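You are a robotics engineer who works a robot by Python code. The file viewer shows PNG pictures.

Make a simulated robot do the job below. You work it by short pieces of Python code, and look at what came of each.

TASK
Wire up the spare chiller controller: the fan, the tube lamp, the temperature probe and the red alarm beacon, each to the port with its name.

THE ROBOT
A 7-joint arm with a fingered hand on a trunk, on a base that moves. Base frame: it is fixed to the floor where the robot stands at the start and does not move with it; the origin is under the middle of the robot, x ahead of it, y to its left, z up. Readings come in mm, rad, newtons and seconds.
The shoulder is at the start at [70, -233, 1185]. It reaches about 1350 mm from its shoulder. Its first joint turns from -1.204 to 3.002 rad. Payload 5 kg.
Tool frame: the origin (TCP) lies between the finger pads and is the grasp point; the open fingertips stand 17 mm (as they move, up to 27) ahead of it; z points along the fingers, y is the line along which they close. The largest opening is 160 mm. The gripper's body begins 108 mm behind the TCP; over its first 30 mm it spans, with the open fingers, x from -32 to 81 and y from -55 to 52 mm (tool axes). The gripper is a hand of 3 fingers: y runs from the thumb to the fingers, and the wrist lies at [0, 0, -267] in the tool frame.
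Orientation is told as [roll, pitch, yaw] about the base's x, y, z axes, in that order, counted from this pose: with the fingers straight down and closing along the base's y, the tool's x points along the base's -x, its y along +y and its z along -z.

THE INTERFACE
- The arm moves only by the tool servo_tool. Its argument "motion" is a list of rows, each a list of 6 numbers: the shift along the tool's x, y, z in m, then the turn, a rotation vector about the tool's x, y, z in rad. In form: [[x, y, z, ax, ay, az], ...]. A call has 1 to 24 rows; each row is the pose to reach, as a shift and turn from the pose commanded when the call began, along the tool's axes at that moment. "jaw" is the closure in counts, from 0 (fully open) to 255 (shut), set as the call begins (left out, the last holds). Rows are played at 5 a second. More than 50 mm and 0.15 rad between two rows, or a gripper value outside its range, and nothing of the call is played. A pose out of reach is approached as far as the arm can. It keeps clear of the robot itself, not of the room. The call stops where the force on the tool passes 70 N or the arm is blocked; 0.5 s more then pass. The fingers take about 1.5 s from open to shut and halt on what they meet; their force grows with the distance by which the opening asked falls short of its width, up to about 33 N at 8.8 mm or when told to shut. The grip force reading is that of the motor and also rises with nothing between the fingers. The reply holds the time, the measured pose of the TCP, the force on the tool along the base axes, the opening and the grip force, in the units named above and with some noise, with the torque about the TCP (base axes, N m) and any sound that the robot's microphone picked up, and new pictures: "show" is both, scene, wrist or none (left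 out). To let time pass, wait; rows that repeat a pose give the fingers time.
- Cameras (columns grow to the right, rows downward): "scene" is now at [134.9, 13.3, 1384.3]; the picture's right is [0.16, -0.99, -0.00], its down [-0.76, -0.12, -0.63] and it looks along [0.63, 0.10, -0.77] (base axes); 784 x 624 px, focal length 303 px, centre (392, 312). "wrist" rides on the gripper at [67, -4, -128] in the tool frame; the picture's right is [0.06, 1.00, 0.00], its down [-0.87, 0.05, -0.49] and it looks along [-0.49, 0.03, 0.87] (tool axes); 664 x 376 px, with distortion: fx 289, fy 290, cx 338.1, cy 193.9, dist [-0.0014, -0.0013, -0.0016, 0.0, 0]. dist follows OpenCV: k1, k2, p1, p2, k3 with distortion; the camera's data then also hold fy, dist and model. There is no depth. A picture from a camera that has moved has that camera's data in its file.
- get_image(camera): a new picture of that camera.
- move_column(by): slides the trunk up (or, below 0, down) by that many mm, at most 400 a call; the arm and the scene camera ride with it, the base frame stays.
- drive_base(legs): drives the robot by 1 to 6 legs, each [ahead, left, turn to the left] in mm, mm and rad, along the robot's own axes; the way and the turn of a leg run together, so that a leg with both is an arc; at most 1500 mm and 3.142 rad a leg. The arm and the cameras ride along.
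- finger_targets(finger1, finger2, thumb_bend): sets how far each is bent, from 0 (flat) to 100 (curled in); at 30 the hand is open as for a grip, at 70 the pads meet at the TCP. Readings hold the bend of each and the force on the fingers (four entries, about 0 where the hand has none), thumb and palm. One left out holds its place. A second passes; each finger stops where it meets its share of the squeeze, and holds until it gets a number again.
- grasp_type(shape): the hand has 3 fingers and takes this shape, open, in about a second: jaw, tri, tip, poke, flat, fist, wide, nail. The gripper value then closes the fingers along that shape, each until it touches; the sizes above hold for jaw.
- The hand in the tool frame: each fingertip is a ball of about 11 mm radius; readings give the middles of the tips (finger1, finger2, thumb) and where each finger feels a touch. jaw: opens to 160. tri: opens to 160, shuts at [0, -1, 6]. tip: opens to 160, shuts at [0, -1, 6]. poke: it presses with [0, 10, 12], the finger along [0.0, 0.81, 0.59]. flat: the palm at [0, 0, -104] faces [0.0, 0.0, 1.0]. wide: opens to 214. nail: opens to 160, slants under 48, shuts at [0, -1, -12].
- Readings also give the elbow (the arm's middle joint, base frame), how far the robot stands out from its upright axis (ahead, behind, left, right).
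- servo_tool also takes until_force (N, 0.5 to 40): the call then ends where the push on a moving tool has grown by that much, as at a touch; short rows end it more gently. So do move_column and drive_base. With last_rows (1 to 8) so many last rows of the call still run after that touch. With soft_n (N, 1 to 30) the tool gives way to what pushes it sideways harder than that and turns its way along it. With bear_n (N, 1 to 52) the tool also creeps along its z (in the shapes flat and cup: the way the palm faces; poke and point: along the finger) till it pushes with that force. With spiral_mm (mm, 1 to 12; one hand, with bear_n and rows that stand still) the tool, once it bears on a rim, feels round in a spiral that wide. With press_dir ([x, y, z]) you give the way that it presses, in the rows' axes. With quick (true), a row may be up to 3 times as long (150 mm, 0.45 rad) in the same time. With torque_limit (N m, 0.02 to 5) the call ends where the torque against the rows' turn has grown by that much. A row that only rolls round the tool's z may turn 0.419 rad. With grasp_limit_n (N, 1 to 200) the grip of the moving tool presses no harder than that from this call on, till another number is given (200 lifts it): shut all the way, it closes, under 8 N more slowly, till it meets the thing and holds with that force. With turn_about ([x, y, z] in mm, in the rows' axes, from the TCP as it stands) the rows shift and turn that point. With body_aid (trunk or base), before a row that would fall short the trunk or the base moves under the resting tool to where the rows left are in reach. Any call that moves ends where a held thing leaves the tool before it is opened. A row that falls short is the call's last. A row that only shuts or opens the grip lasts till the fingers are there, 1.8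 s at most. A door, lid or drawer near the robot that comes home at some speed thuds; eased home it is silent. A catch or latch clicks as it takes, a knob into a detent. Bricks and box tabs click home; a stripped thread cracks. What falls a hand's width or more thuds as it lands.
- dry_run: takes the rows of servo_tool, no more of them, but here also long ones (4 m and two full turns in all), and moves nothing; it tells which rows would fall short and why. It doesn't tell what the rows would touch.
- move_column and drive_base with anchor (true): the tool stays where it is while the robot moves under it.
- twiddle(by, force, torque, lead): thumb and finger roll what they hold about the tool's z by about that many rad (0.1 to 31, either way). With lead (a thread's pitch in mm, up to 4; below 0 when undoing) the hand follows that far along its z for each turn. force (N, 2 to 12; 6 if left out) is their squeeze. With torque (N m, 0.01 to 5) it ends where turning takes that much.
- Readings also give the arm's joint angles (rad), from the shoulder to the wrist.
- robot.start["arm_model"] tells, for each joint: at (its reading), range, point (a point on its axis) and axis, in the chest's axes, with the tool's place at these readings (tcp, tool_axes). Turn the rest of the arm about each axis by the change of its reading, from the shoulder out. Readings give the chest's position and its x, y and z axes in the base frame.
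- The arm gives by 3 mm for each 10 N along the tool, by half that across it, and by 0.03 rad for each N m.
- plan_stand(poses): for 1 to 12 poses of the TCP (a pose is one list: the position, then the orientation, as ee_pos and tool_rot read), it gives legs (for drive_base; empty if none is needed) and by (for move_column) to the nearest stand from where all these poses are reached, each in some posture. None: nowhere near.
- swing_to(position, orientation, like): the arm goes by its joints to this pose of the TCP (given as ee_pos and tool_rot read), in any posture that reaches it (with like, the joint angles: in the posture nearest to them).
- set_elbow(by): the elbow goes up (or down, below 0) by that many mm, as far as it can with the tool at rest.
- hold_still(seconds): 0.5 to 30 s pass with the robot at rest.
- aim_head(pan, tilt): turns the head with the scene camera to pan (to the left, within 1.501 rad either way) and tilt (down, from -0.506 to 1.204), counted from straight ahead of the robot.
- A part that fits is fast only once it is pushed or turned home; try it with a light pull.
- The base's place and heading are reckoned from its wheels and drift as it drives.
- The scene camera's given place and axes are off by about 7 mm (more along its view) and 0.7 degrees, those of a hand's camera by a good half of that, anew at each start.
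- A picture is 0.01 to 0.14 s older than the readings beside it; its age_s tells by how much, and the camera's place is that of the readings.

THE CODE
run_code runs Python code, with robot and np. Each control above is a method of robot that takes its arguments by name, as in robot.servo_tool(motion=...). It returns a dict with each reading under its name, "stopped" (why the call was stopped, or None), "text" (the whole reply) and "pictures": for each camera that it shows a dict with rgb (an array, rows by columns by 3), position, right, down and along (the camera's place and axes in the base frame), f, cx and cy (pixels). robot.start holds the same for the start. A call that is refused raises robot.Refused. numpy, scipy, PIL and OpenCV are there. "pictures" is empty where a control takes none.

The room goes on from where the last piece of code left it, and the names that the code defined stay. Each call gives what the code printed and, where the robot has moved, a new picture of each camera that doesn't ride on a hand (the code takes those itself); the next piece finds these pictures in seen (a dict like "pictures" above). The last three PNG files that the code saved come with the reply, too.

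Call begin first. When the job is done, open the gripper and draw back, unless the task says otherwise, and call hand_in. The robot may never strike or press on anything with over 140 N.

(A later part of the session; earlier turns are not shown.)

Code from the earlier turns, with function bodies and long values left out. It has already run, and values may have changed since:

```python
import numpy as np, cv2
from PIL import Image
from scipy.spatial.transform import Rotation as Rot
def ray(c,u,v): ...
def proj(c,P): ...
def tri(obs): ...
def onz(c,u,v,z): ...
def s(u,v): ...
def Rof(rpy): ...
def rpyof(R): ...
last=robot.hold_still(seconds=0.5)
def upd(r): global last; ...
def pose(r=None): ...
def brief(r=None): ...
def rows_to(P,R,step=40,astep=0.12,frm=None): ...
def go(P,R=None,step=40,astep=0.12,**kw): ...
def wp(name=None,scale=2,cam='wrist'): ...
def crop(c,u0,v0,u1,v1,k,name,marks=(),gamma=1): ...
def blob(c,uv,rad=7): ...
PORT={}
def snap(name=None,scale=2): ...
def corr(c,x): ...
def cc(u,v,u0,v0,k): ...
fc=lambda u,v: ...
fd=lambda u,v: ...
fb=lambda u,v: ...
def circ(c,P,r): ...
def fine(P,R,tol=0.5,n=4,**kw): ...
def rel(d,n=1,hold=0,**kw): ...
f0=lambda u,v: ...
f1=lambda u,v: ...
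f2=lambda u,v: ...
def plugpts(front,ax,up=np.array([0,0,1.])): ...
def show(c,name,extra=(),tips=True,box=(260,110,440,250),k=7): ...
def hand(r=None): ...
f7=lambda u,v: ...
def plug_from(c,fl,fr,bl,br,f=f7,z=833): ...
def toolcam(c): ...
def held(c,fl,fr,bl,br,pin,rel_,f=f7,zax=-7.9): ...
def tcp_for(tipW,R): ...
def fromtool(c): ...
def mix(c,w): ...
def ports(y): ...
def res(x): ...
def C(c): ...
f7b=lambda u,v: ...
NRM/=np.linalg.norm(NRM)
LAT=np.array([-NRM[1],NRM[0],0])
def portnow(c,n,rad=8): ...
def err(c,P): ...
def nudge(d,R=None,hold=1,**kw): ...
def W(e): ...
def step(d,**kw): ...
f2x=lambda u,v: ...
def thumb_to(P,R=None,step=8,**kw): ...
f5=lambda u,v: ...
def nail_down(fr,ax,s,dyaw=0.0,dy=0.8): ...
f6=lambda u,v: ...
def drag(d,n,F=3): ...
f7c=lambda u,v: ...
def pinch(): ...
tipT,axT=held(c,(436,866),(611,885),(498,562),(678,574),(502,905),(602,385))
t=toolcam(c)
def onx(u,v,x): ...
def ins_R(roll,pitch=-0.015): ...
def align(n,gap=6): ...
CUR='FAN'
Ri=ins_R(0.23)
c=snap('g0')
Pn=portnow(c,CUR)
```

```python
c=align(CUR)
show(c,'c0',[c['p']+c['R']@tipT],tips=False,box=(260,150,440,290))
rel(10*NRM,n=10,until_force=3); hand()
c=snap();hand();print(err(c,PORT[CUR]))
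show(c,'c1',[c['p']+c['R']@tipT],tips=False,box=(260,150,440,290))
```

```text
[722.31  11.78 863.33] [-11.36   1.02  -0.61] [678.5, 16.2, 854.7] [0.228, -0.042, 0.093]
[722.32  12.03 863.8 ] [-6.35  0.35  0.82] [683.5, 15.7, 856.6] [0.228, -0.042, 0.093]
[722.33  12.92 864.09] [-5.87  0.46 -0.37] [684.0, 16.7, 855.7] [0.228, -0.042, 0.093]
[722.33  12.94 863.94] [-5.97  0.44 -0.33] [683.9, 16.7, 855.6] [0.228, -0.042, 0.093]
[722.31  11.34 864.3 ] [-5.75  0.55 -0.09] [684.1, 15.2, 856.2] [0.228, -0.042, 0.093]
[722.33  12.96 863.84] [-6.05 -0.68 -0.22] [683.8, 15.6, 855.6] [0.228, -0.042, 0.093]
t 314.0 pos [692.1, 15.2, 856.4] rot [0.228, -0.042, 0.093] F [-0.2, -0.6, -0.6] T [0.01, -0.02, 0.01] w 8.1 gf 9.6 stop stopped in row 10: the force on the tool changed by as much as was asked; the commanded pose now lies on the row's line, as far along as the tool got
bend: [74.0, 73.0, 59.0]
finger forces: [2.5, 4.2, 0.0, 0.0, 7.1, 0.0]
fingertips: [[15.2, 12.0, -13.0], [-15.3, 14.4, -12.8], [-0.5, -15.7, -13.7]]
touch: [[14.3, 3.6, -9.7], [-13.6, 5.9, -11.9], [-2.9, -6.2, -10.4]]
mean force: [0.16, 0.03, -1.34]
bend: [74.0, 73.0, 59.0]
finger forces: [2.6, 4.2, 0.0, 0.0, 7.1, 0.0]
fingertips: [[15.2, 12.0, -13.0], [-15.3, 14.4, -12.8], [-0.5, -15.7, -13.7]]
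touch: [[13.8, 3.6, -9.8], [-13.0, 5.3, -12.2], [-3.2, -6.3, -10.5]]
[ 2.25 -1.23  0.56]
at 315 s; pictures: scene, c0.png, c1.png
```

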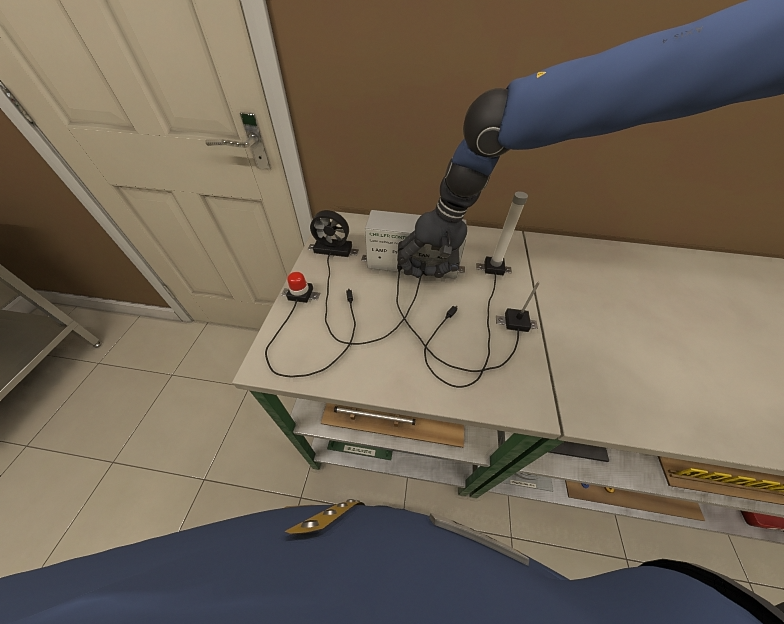

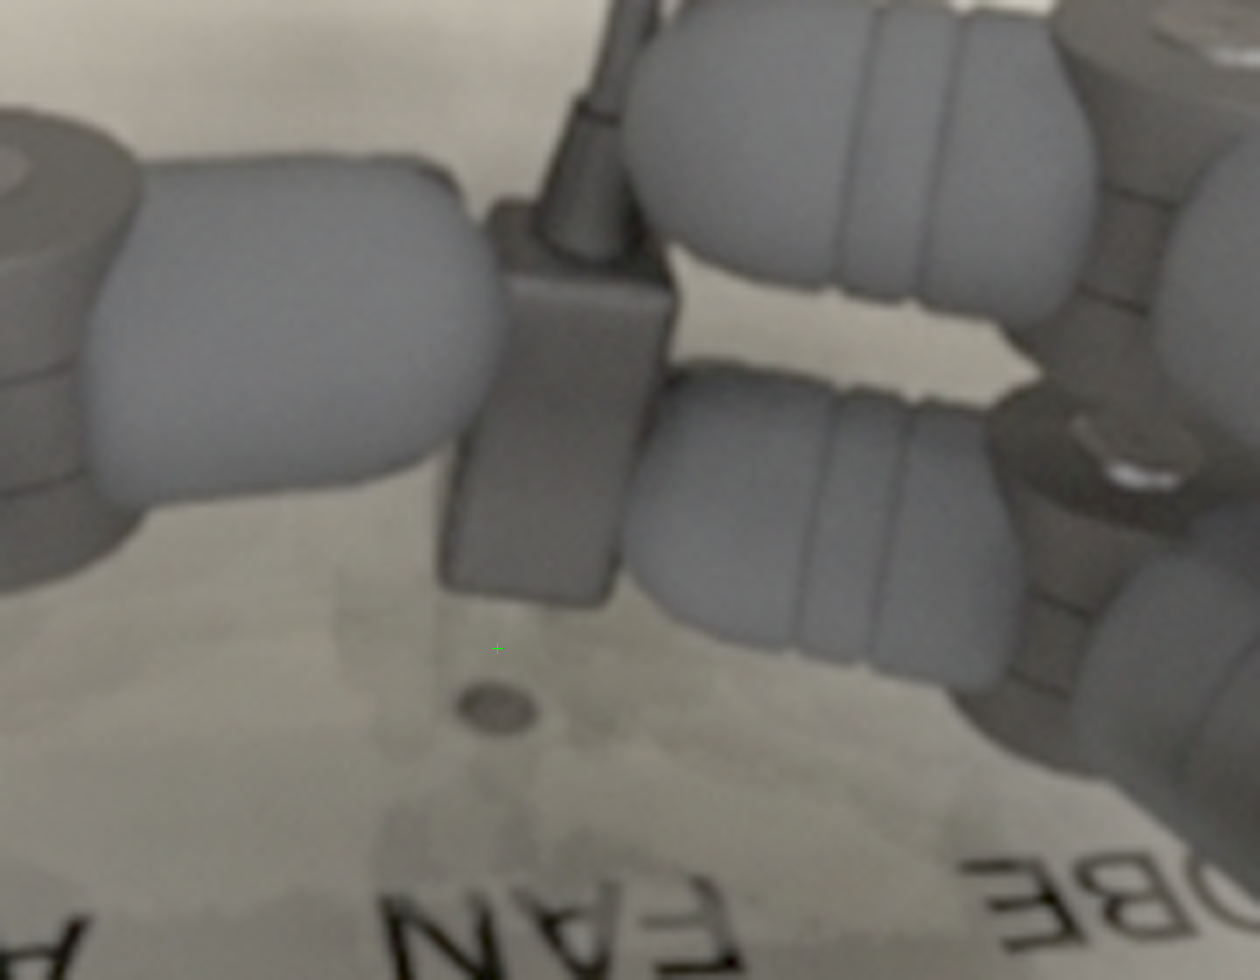

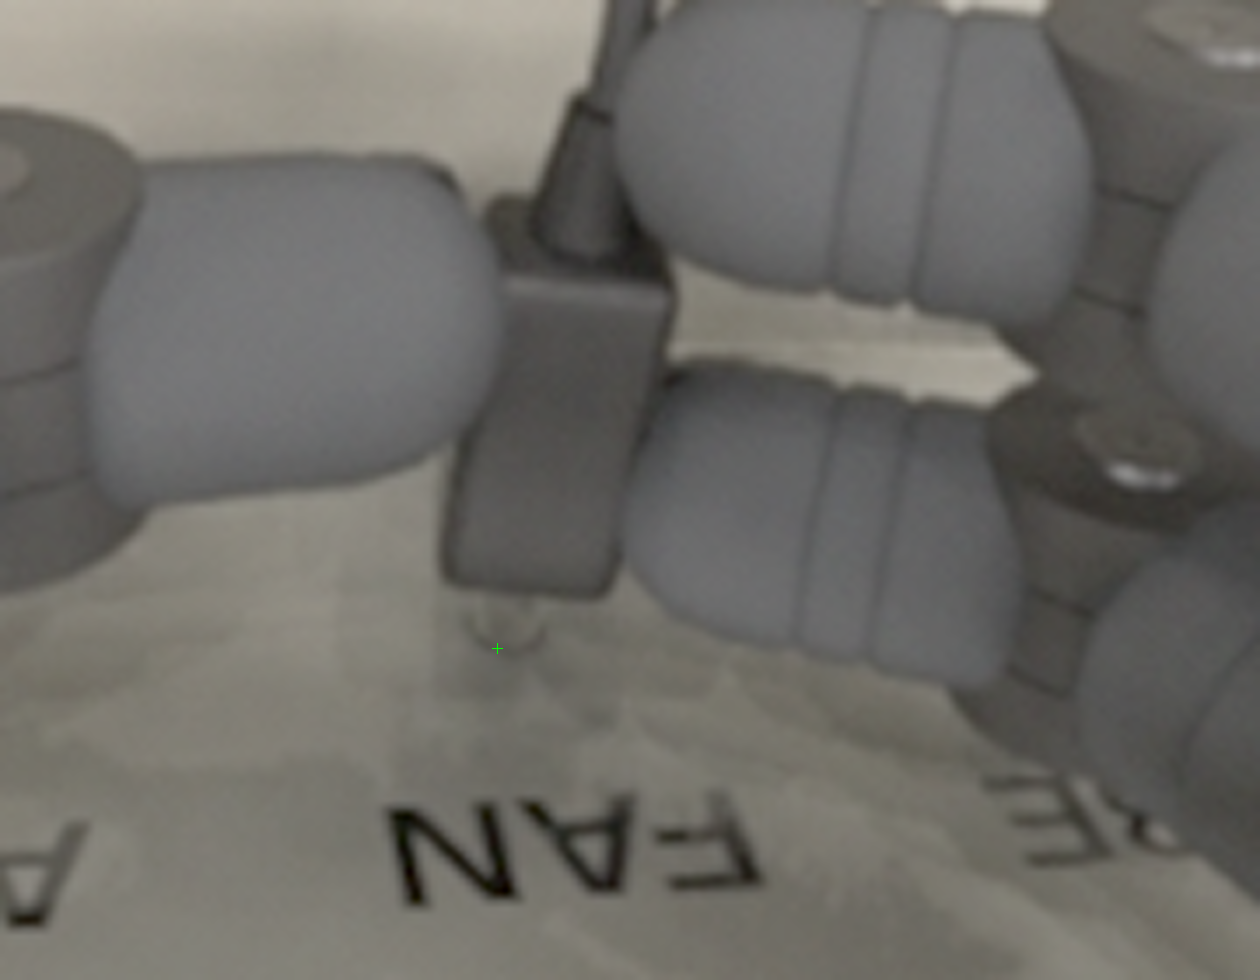

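```python
def push_home(nmax=14,fmax=15):
    F=step([0.5,0,0],jaw=255,grasp_limit_n=18);snapped=False
    for i in range(nmax):
        cy=np.clip(0.12*(F@LAT),-0.3,0.3); cz=np.clip(0.15*F[2],-0.3,0.3)
        F=step([1,cy,cz])
        if 'snap' in last['text']: snapped=True
        if np.linalg.norm(F)>fmax: break
    c=snap();hand();show(c,'c1',[c['p']+c['R']@tipT],tips=False,box=(260,150,440,290));print('snapped',snapped)
push_home()
```

```text
depth 2.4 lat -1.4 z 0.1 F [-2.38 -0.45 -1.04] T [0.0, -0.01, 0.0] ff [5.0, 8.4, 0.1, 0.0, 15.8, 0.1] 6.3  []
depth 3.5 lat -0.8 z -1.1 F [-4.43 -0.7  -0.03] T [0.01, -0.04, -0.02] ff [5.1, 8.4, 0.0, 0.1, 16.2, 0.0] 6.3  []
depth 4.4 lat -1.1 z 0.3 F [-4.24 -0.73  0.43] T [0.04, -0.04, -0.03] ff [5.0, 8.5, 0.1, 0.0, 16.3, 0.0] 6.3  []
depth 4.7 lat -1.0 z 0.2 F [-5.38 -1.32  0.45] T [-0.02, -0.1, -0.06] ff [5.0, 8.6, 0.1, 0.0, 16.4, 0.0] 6.3  []
depth 4.3 lat -1.6 z 0.3 F [-7.24 -1.25 -0.91] T [0.04, -0.04, -0.07] ff [5.0, 8.4, 0.1, 0.1, 16.8, 0.0] 6.3  []
depth 4.8 lat -1.7 z 0.3 F [-8.11 -0.62 -0.48] T [-0.02, -0.06, -0.05] ff [5.1, 8.8, 0.0, 0.0, 16.9, 0.1] 6.2  []
depth 6.6 lat -0.6 z -0.9 F [-10.6   -0.18   0.63] T [-0.03, -0.1, -0.04] ff [4.9, 9.8, 0.0, 0.0, 16.4, 0.1] 6.2  []
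depth 6.9 lat -0.5 z -0.6 F [-11.38  -1.08  -0.48] T [0.07, -0.1, -0.05] ff [5.4, 8.8, 0.0, 0.0, 17.2, 0.0] 6.2  []
depth 9.3 lat -1.2 z -0.7 F [-8.8  -0.52  0.67] T [0.01, -0.11, -0.03] ff [5.2, 9.3, 0.0, 0.0, 16.2, 0.0] 6.2  ['heard: snap']
depth 9.7 lat -1.3 z -0.8 F [-8.93  0.42  0.43] T [-0.01, -0.06, -0.02] ff [5.1, 10.2, 0.0, 0.1, 15.9, 0.1] 6.2  []
depth 9.7 lat -1.7 z -0.5 F [-11.71   0.75   0.04] T [-0.02, -0.09, 0.0] ff [5.7, 10.1, 0.0, 0.0, 16.0, 0.0] 6.2  []
depth 9.8 lat -1.6 z -0.6 F [-13.2    0.65   0.7 ] T [-0.01, -0.08, 0.03] ff [6.1, 10.2, 0.0, 0.0, 16.2, 0.0] 6.2  []
depth 9.9 lat -1.6 z -0.6 F [-16.49   0.04   1.55] T [-0.04, -0.13, -0.05] ff [6.4, 10.3, 0.0, 0.0, 16.5, 0.0] 6.2  []
mean force: [-16.75, 0.06, 1.55]
bend: [74.0, 73.0, 59.0]
finger forces: [6.5, 10.3, 0.0, 0.1, 16.6, 0.0]
fingertips: [[15.2, 12.0, -13.0], [-15.3, 14.4, -12.8], [-0.1, -16.2, -13.4]]
touch: [[14.4, 3.6, -8.8], [-15.2, 7.2, -12.2], [-2.4, -6.7, -9.9]]
snapped True
at 324 s; pictures: scene, c1.png
```

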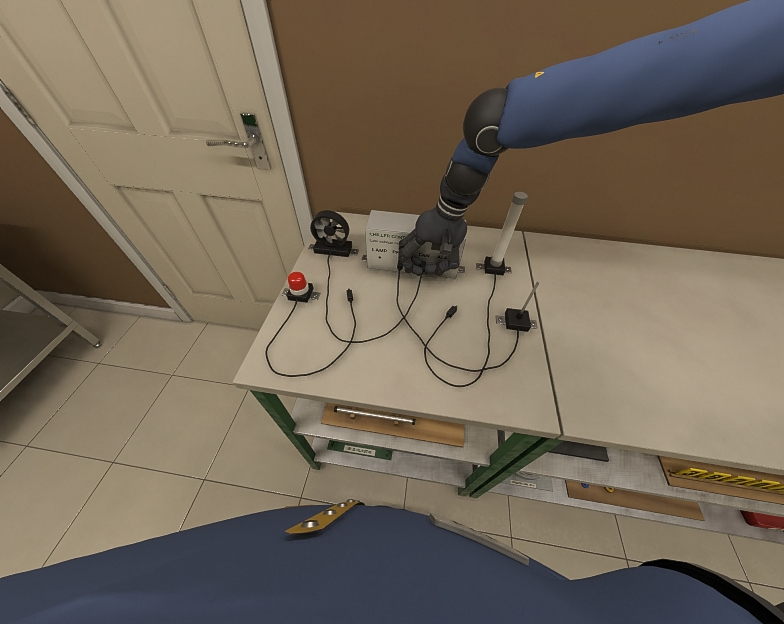

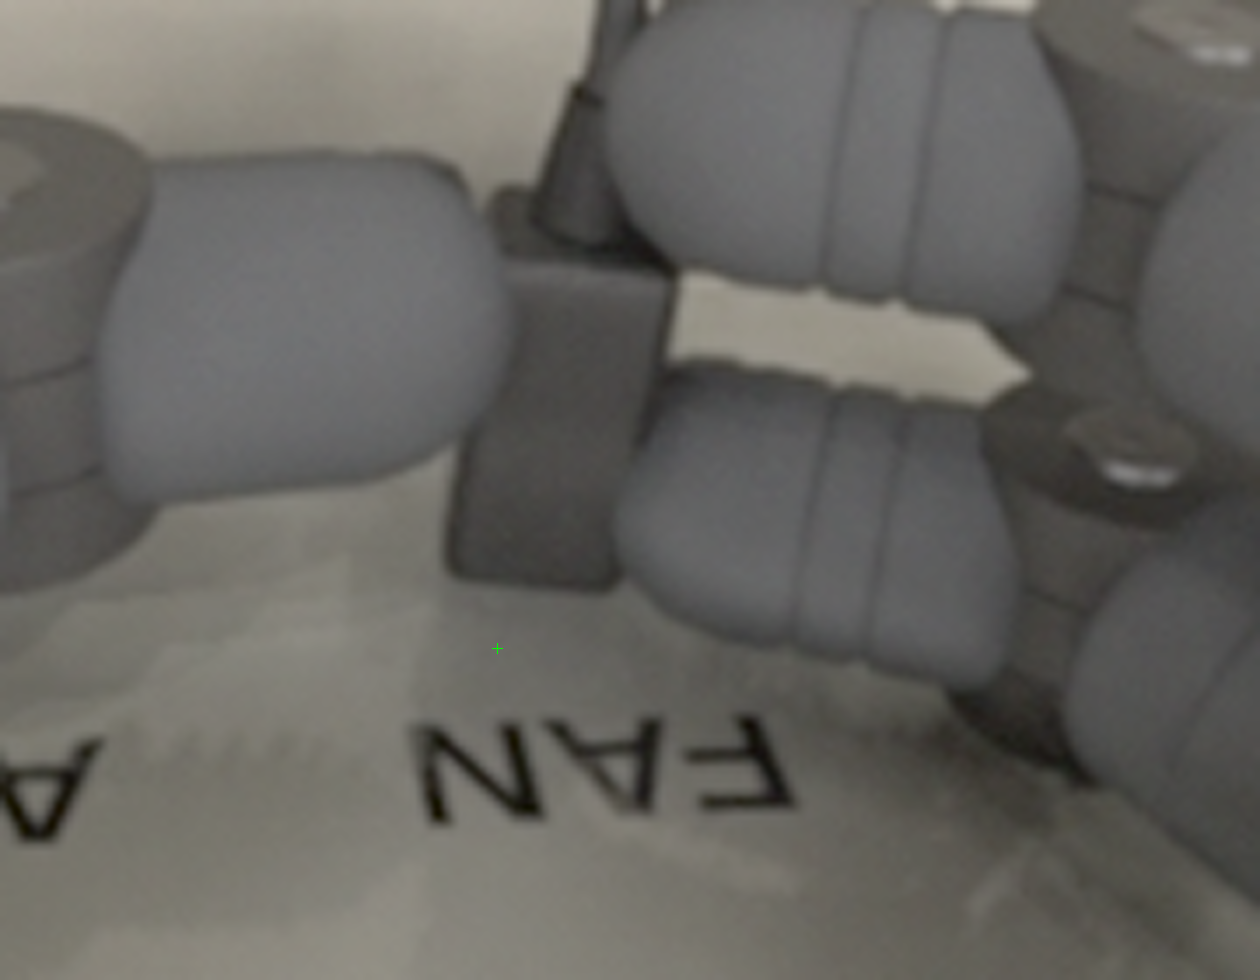

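```python
def release():
    for i in range(10):
        F=step([-1,0,0])
        if F[0]>1.8: break
    F=step([0.7,0,0])
    step([0,0,0],jaw=255,grasp_limit_n=4)
    upd(robot.servo_tool(motion=[[0]*6]*4,jaw=224)); brief(); hand()
    up=-pose()[1][:,2]
    rel(-4*NRM+3*up,n=2); rel(-6*NRM+35*up,n=5)
release()
c=snap('g0')
go([650,-40,900],Rof([0,0,-0.3]),step=20)
go([640,-85,870],Rof([0,0,-0.35]),step=20,jaw=212)
c=snap('g1');crop(c,260,40,440,180,7,'c1',gamma=.55)
```

```text
depth 9.9 lat -1.6 z -0.6 F [-14.49  -0.11   2.13] T [0.02, -0.08, -0.07] ff [6.4, 10.1, 0.0, 0.0, 16.5, 0.0] 6.2  []
depth 9.8 lat -1.4 z -0.3 F [-10.51  -1.36  -0.83] T [-0.01, -0.04, -0.04] ff [6.0, 9.3, 0.0, 0.0, 17.0, 0.0] 6.1  []
depth 9.7 lat -1.4 z -0.4 F [-7.   -2.18  0.98] T [0.0, -0.03, -0.02] ff [6.0, 9.1, 0.0, 0.1, 17.3, 0.0] 6.2  []
depth 9.5 lat -1.4 z -0.4 F [-3.58 -1.47  0.79] T [-0.01, -0.02, -0.04] ff [5.9, 9.1, 0.1, 0.1, 17.1, 0.0] 6.2  []
depth 9.5 lat -1.4 z -0.4 F [-3.96 -1.29  0.05] T [0.03, 0.01, -0.03] ff [5.7, 9.1, 0.0, 0.0, 17.0, 0.0] 6.2  []
depth 9.4 lat -1.4 z -0.4 F [-0.65 -0.59  0.19] T [0.03, 0.01, 0.0] ff [5.7, 9.2, 0.0, 0.0, 16.3, 0.1] 6.2  []
depth 9.8 lat -1.2 z 0.4 F [2.88 0.14 0.2 ] T [0.01, 0.02, 0.03] ff [5.2, 9.5, 0.0, 0.0, 15.8, 0.0] 6.2  []
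depth 9.9 lat -1.2 z 0.3 F [ 1.27 -0.18  0.06] T [0.01, 0.06, -0.04] ff [5.3, 9.5, 0.0, 0.0, 15.9, 0.1] 6.2  []
depth 9.8 lat -1.2 z 0.6 F [1.16 0.61 0.77] T [0.01, 0.04, 0.03] ff [2.4, 4.7, 0.0, 0.1, 6.4, 0.0] 6.2  []
t 332.3 pos [699.4, 15.0, 856.1] rot [0.228, -0.042, 0.093] F [0.5, 0.2, 0.5] T [0.03, 0.01, 0.01] w 19.2 gf 0.0 stop None
mean force: [0.43, 0.06, 0.53]
bend: [71.0, 70.0, 55.0]
finger forces: [0.0, 0.0, 0.0, 0.0, 0.0, 0.0]
fingertips: [[14.8, 19.7, -12.0], [-15.4, 20.5, -11.7], [-0.1, -21.6, -13.3]]
t 333.3 pos [694.4, 15.8, 858.9] rot [0.228, -0.042, 0.093] F [0.0, 0.3, -1.1] T [0.0, -0.01, 0.01] w 19.2 gf 0.0 stop None
t 334.8 pos [686.8, 6.9, 892.1] rot [0.228, -0.042, 0.093] F [-1.1, -0.5, -0.8] T [-0.04, -0.05, 0.01] w 19.2 gf 0.0 stop None
t 336.5 pos [651.0, -40.8, 901.6] rot [0.005, -0.002, -0.299] F [0.3, 0.3, 1.3] T [0.0, -0.03, -0.01] w 19.2 gf 0.0 stop None
t 337.6 pos [642.3, -84.3, 868.0] rot [-0.005, 0.0, -0.35] F [-0.1, -0.4, -1.0] T [0.0, 0.01, -0.01] w 24.6 gf 0.2 stop None
at 338 s; pictures: scene, g0.png, g1.png, c1.png
```

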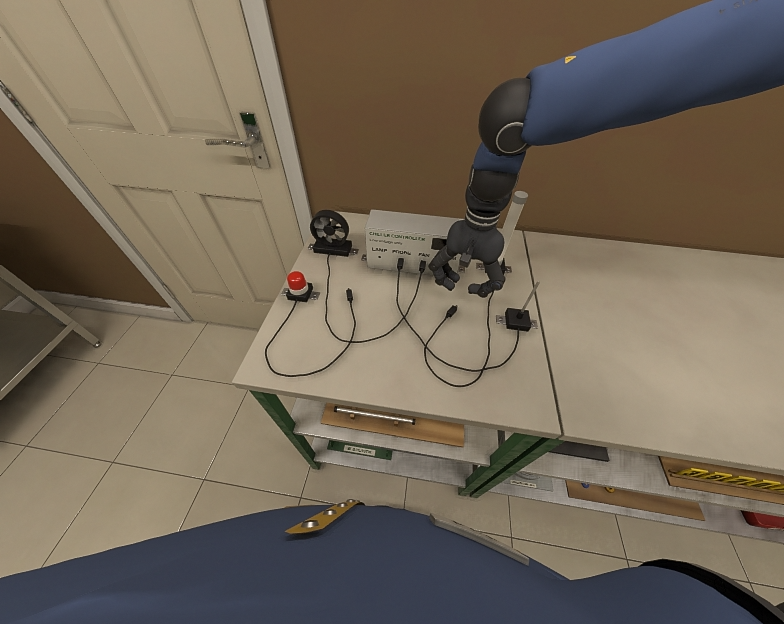

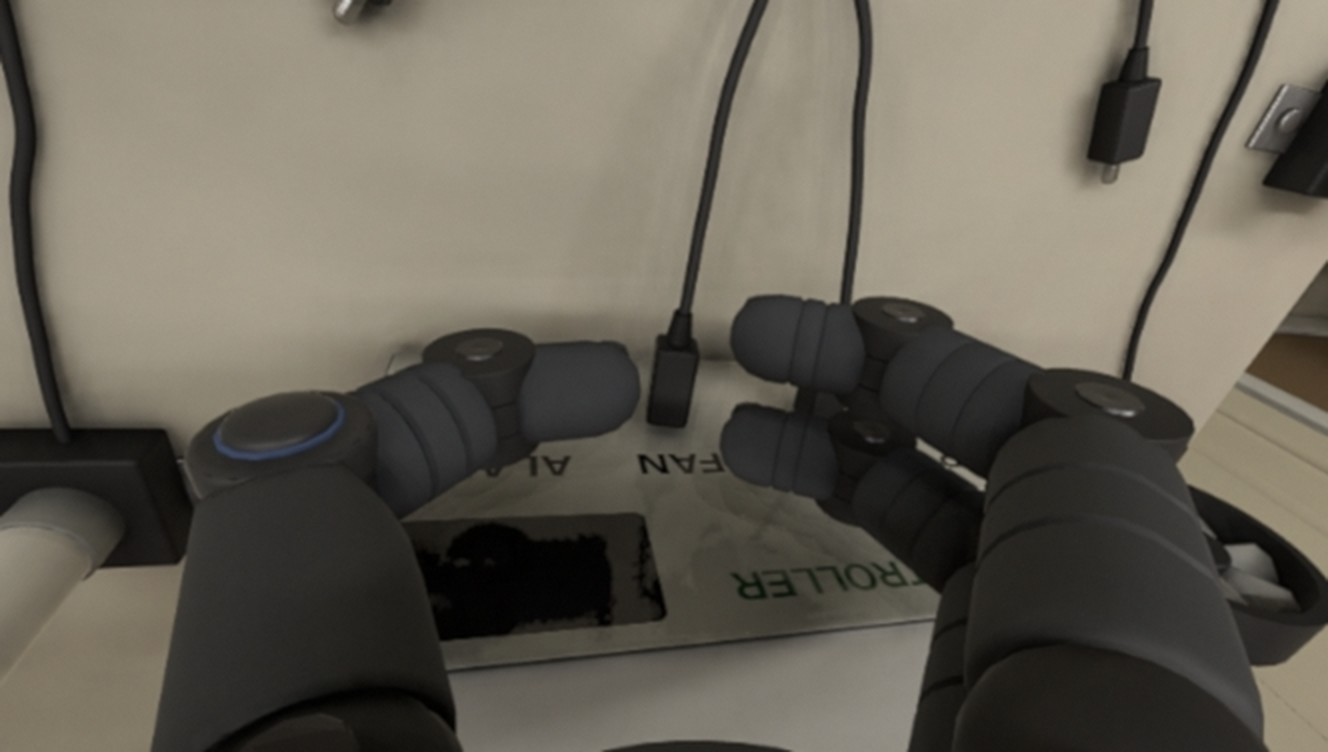

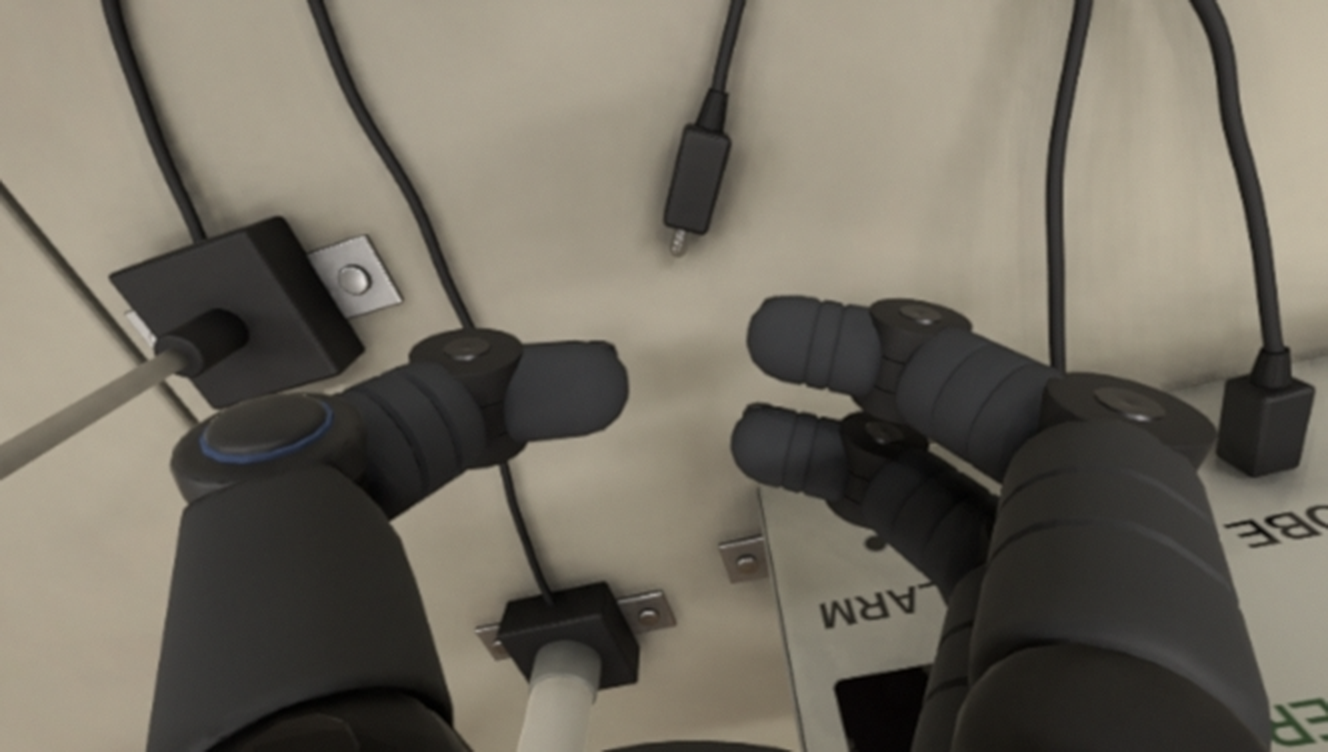

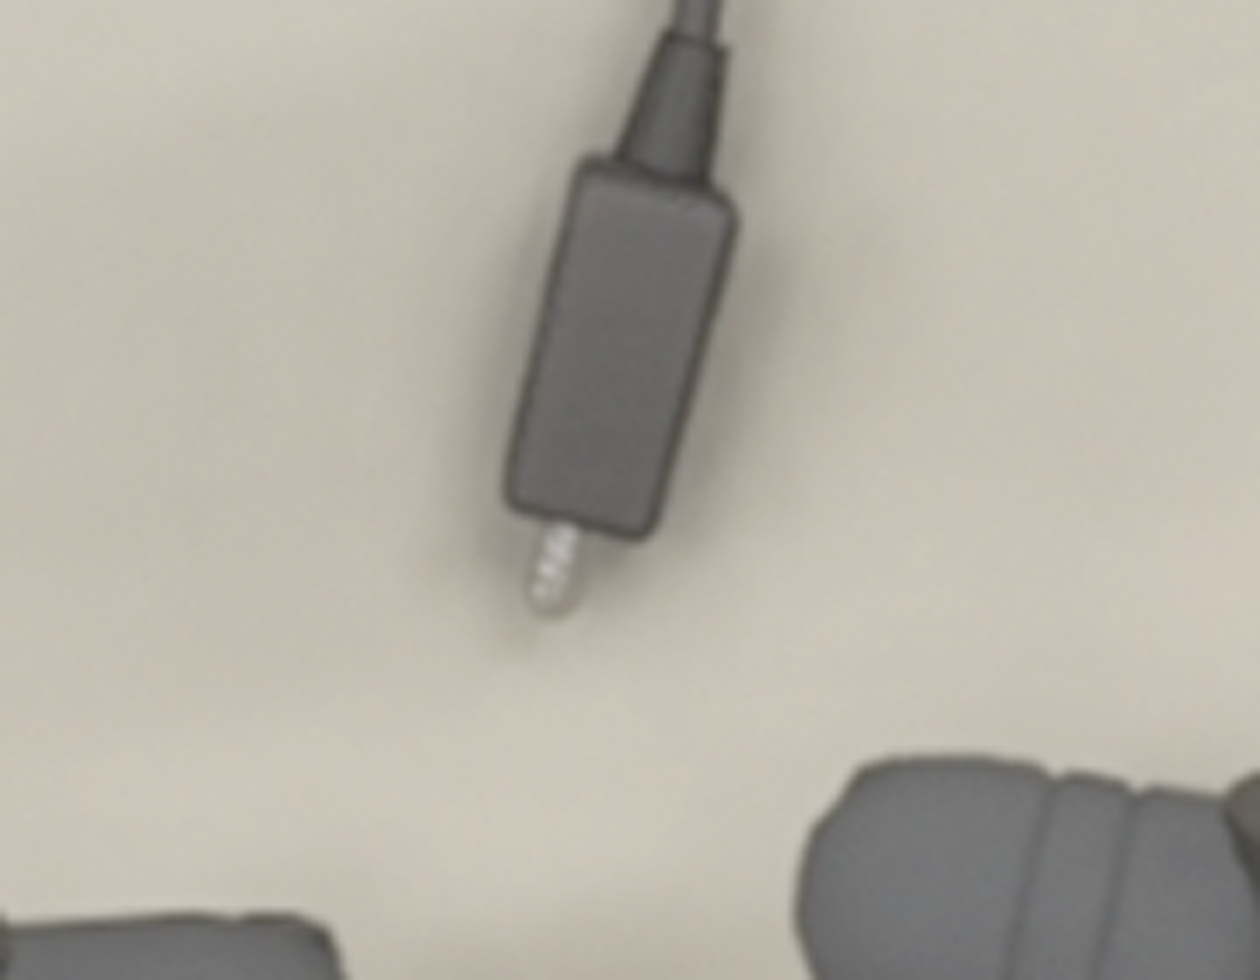

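```python
fr,ax=plug_from(c,(500,510),(652,546),(577,158),(745,196),f=f7c)
upd(robot.servo_tool(motion=[[0]*6]*2,jaw=219))
g,R=nail_down(fr,ax,-23.5,0.12,dy=0.3)
rel([0,0,-21],n=16,until_force=2.5); hand()
c=snap();show(c,'c1',tips=False)
```

```text
front [617.42 -77.09 826.5 ] yaw -30.375441843883248 L 27.182649039282207 W 12.900631943419365
t 339.7 pos [595.8, -65.7, 861.4] rot [-0.002, 0.002, -0.41] F [-0.2, 0.5, 0.9] T [0.0, 0.03, 0.01] w 22.9 gf 0.1 stop None
t 340.4 pos [599.6, -64.1, 836.4] rot [0.003, -0.003, -0.411] F [-0.2, 0.5, 0.0] T [-0.06, -0.02, 0.01] w 22.9 gf 0.0 stop None
t 344.9 pos [594.8, -64.9, 818.8] rot [-0.001, 0.004, -0.411] F [-0.2, -0.2, 1.2] T [0.0, -0.03, -0.02] w 22.4 gf 0.2 stop stopped in row 16: the force on the tool changed by as much as was asked; the commanded pose now lies on the row's line, as far along as the tool got
bend: [70.0, 70.0, 55.0]
finger forces: [0.8, 0.4, 0.1, 0.0, 0.9, 0.1]
fingertips: [[15.5, 22.4, -12.2], [-14.7, 21.1, -12.2], [-0.7, -22.7, -13.0]]
touch: [[11.7, 18.2, -1.1], [-18.1, 19.1, -0.6], [-0.6, -22.6, -0.5]]
at 345 s; pictures: scene, c1.png
```

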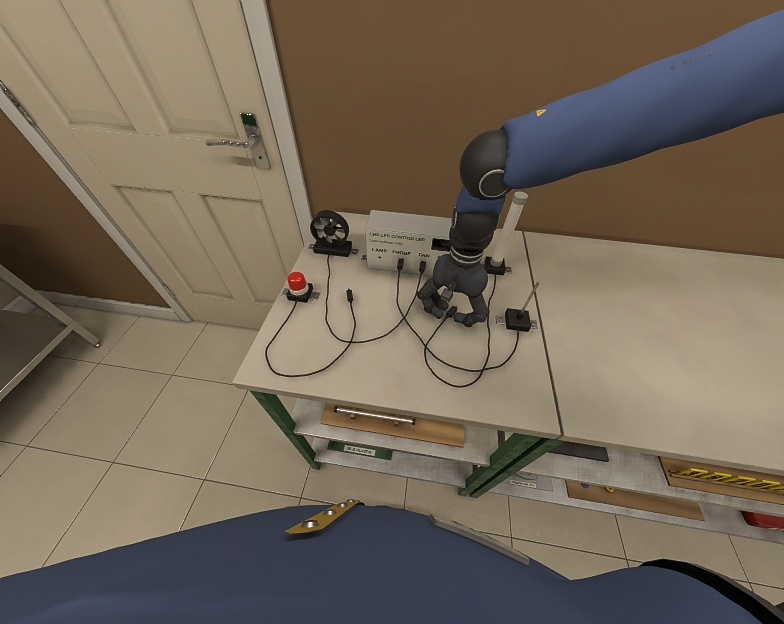

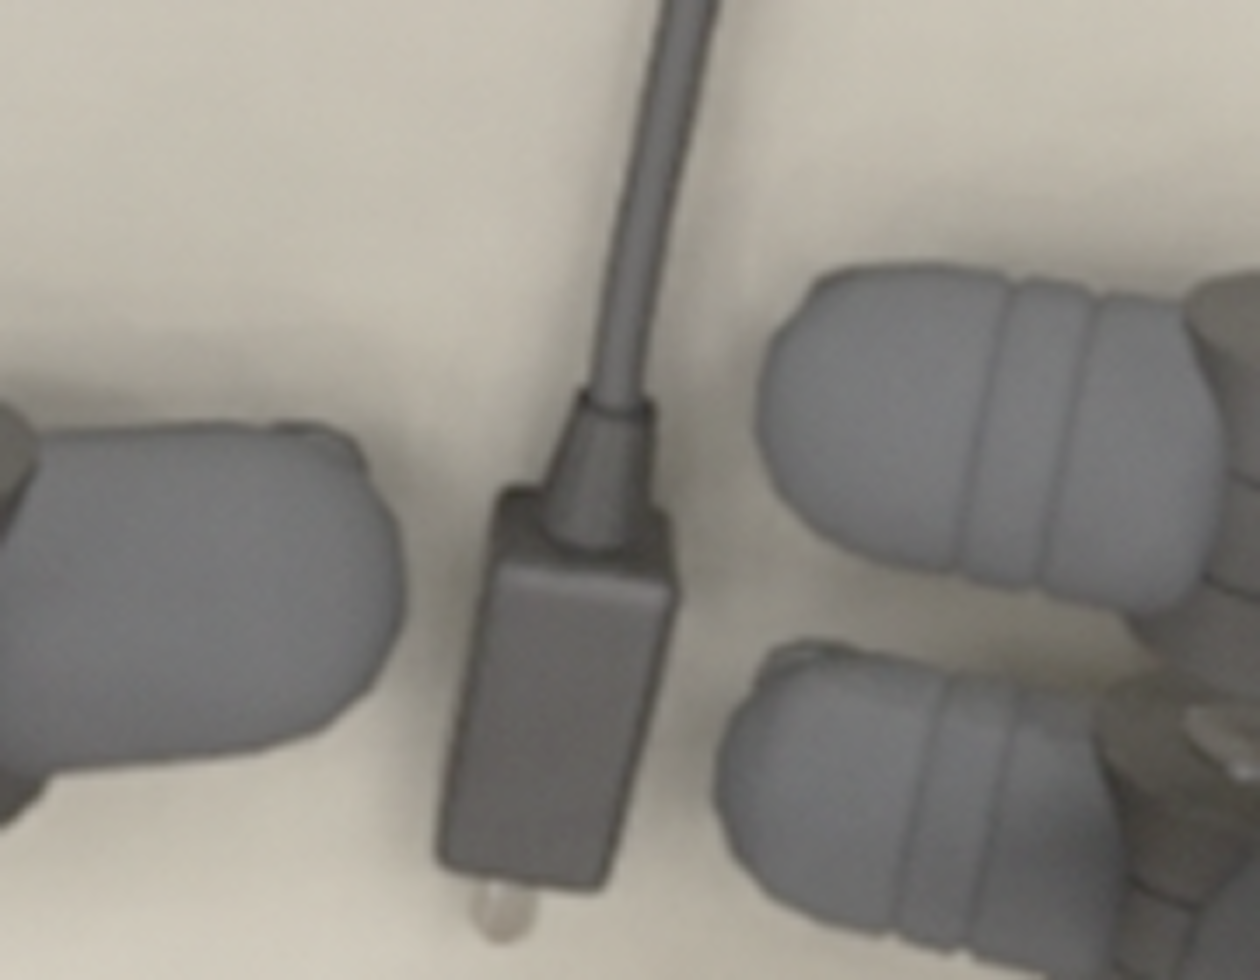

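```python
upd(robot.servo_tool(motion=[[-0.0007,0,-0.0003,0,0,0]]*2));brief()
c=pinch()
```

```text
t 346.2 pos [596.3, -64.8, 818.0] rot [-0.001, 0.004, -0.411] F [-0.6, 0.5, 0.6] T [-0.02, -0.01, 0.0] w 22.7 gf 0.0 stop None
t 348.4 pos [595.5, -65.6, 817.0] rot [-0.001, 0.004, -0.411] F [0.4, -1.2, 3.6] T [0.04, -0.08, -0.01] w 8.3 gf 4.9 stop None
mean force: [0.24, 0.01, 1.82]
bend: [73.0, 73.0, 58.0]
finger forces: [2.2, 4.3, 0.1, 0.1, 5.3, 0.1]
fingertips: [[15.5, 12.2, -12.3], [-14.8, 14.1, -12.3], [0.5, -17.6, -13.9]]
touch: [[14.2, 6.1, -8.5], [-15.1, 9.5, -7.5], [-0.2, -9.2, -13.0]]
t 349.1 pos [595.5, -65.5, 817.0] rot [-0.001, 0.004, -0.411] F [0.9, 0.9, 3.0] T [0.0, -0.03, 0.03] w 8.0 gf 9.7 stop None
t 351.1 pos [597.5, -66.1, 848.3] rot [0.0, 0.004, -0.41] F [-0.3, 0.3, 0.0] T [-0.04, -0.04, 0.0] w 7.7 gf 10.0 stop None
mean force: [-0.07, 0.1, -0.09]
bend: [74.0, 73.0, 58.0]
finger forces: [3.2, 4.3, 0.0, 0.1, 7.9, 0.0]
fingertips: [[15.5, 12.2, -12.3], [-15.5, 14.0, -12.0], [0.5, -17.6, -13.9]]
touch: [[13.8, 3.7, -9.4], [-14.7, 5.1, -12.3], [-1.6, -7.9, -12.5]]
at 352 s; pictures: scene, c1.png, c2.png
```

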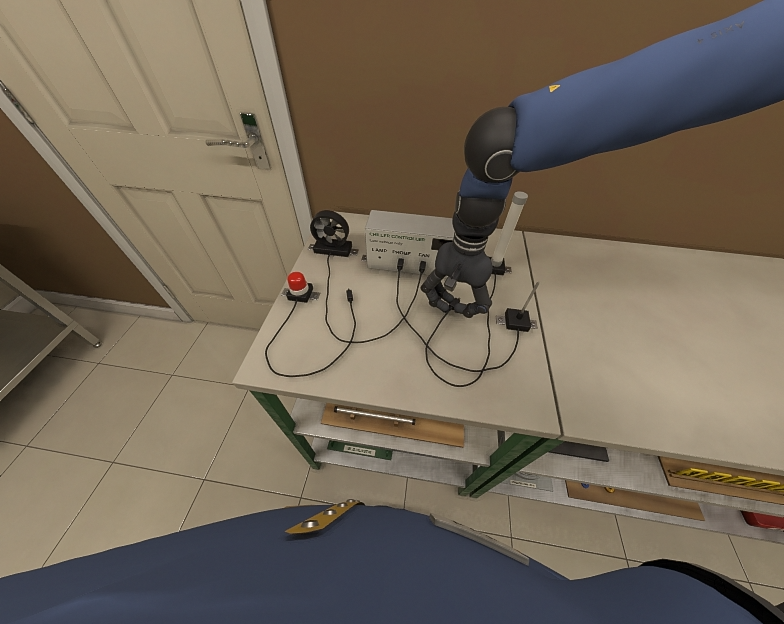

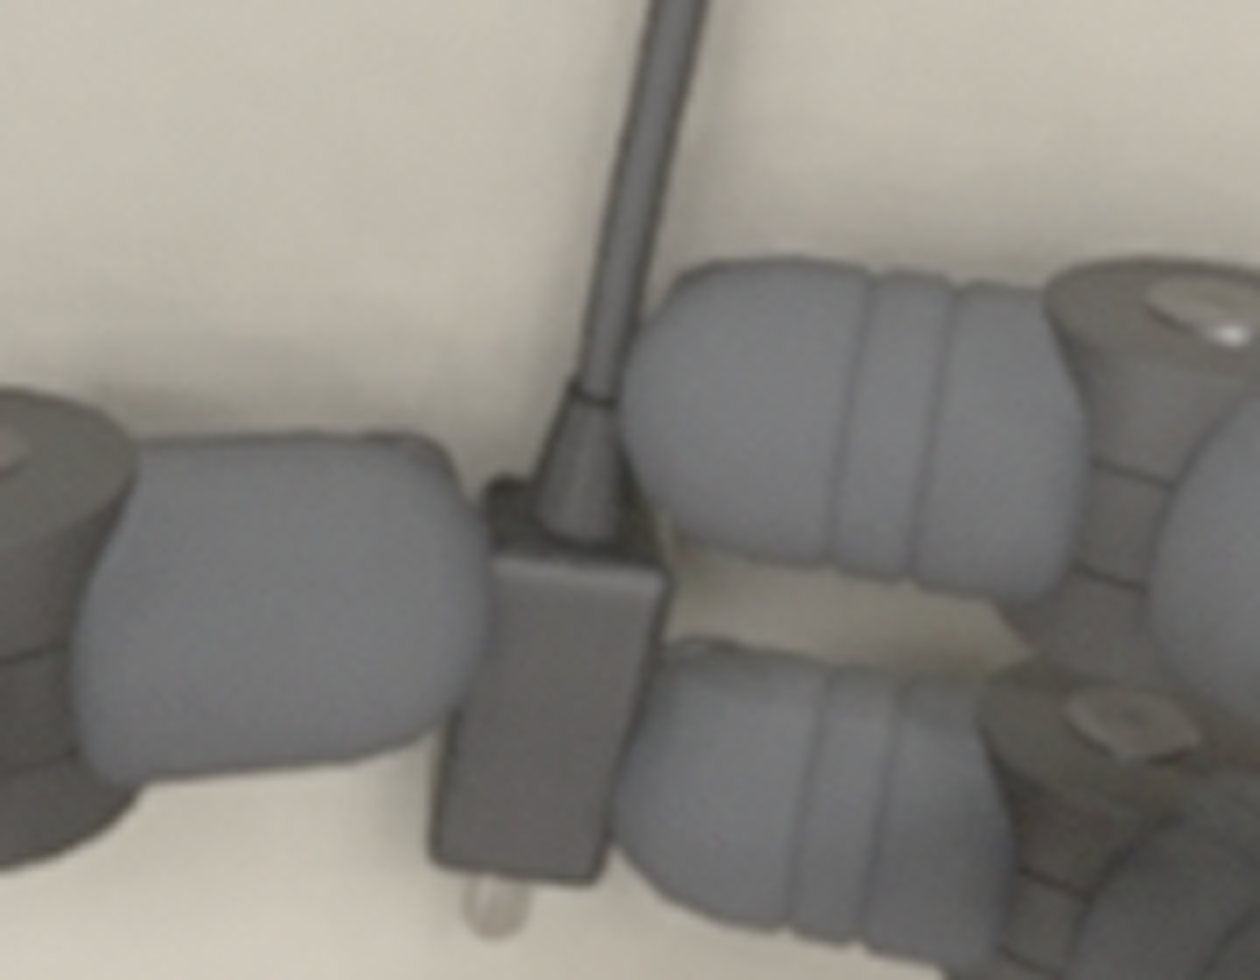

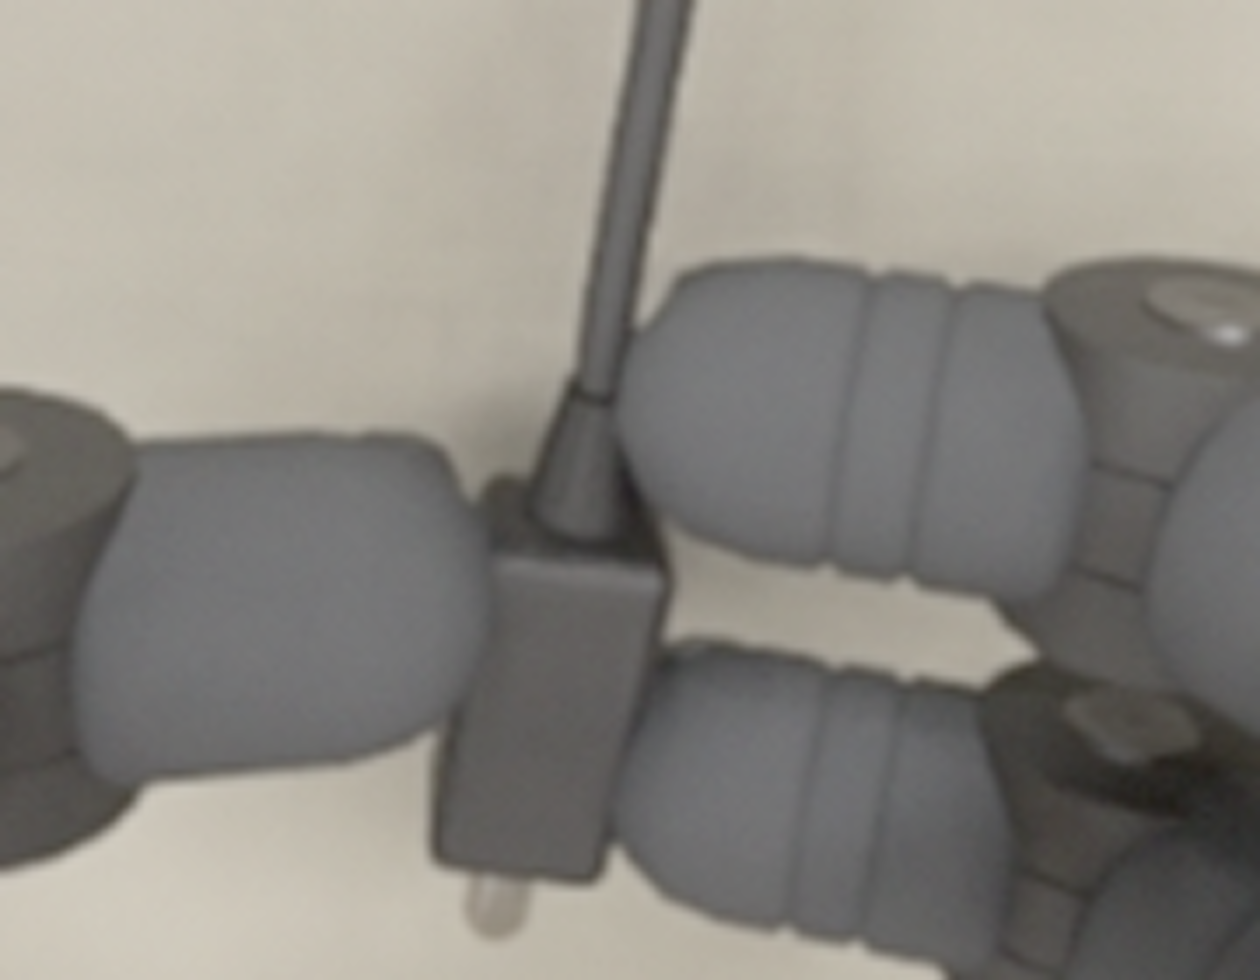

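```python
tipT,axT=held(c,(428,866),(604,887),(490,558),(670,570),(496,907),(594,385))
CUR='LAMP';Ri=ins_R(-0.23);print(Ri@axT)
print(robot.dry_run(motion=rows_to(tcp_for(PORT[CUR]+10*NRM,Ri),Ri))['text'])
rel([0,0,27],n=2)
go([600,40,877],Rof([0,0,0.1]),step=12,astep=0.08)
Image.fromarray(wp(cam='scene')['rgb'][180:430,230:570]).resize((1020,750),Image.LANCZOS).save('s0.png')
go([615,128,872],Ri,step=12,astep=0.08)
c=snap('g0');hand()
```

```text
front [-22.26  -3.48 -14.4 ] L 26.286439573781657 W 12.97103647807319 yaw -6.708372572080159 -6.162988790864211 pinball [-30.27  -4.76  -7.9 ] rel [13.94  0.02 -7.9 ] 44.463779296506864
[ 1.   -0.01  0.01]
every row is in reach
fingertips at the last pose, as now bent (base frame): [[683.0, 138.0, 864.0], [713.0, 143.0, 863.0], [701.0, 112.0, 873.0]]
t 356.1 pos [597.0, -65.9, 874.9] rot [0.0, 0.002, -0.41] F [-0.8, 0.3, 0.6] T [-0.01, 0.02, 0.03] w 7.7 gf 10.0 stop None
t 358.3 pos [597.7, 40.3, 875.6] rot [0.0, 0.002, 0.097] F [0.5, 0.1, -0.5] T [-0.01, 0.03, 0.0] w 7.6 gf 10.2 stop None
t 360.3 pos [615.9, 131.3, 873.6] rot [-0.23, 0.008, 0.099] F [-0.2, 0.2, -0.4] T [-0.04, 0.01, -0.02] w 7.6 gf 10.0 stop None
mean force: [0.17, 0.04, -0.47]
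bend: [74.0, 73.0, 58.0]
finger forces: [3.0, 4.5, 0.0, 0.0, 7.9, 0.1]
fingertips: [[15.3, 11.9, -12.3], [-15.5, 14.0, -12.0], [0.5, -17.6, -13.9]]
touch: [[14.4, 4.2, -8.7], [-14.7, 5.5, -12.0], [-2.1, -6.1, -11.7]]
at 361 s; pictures: scene, s0.png, g0.png
```

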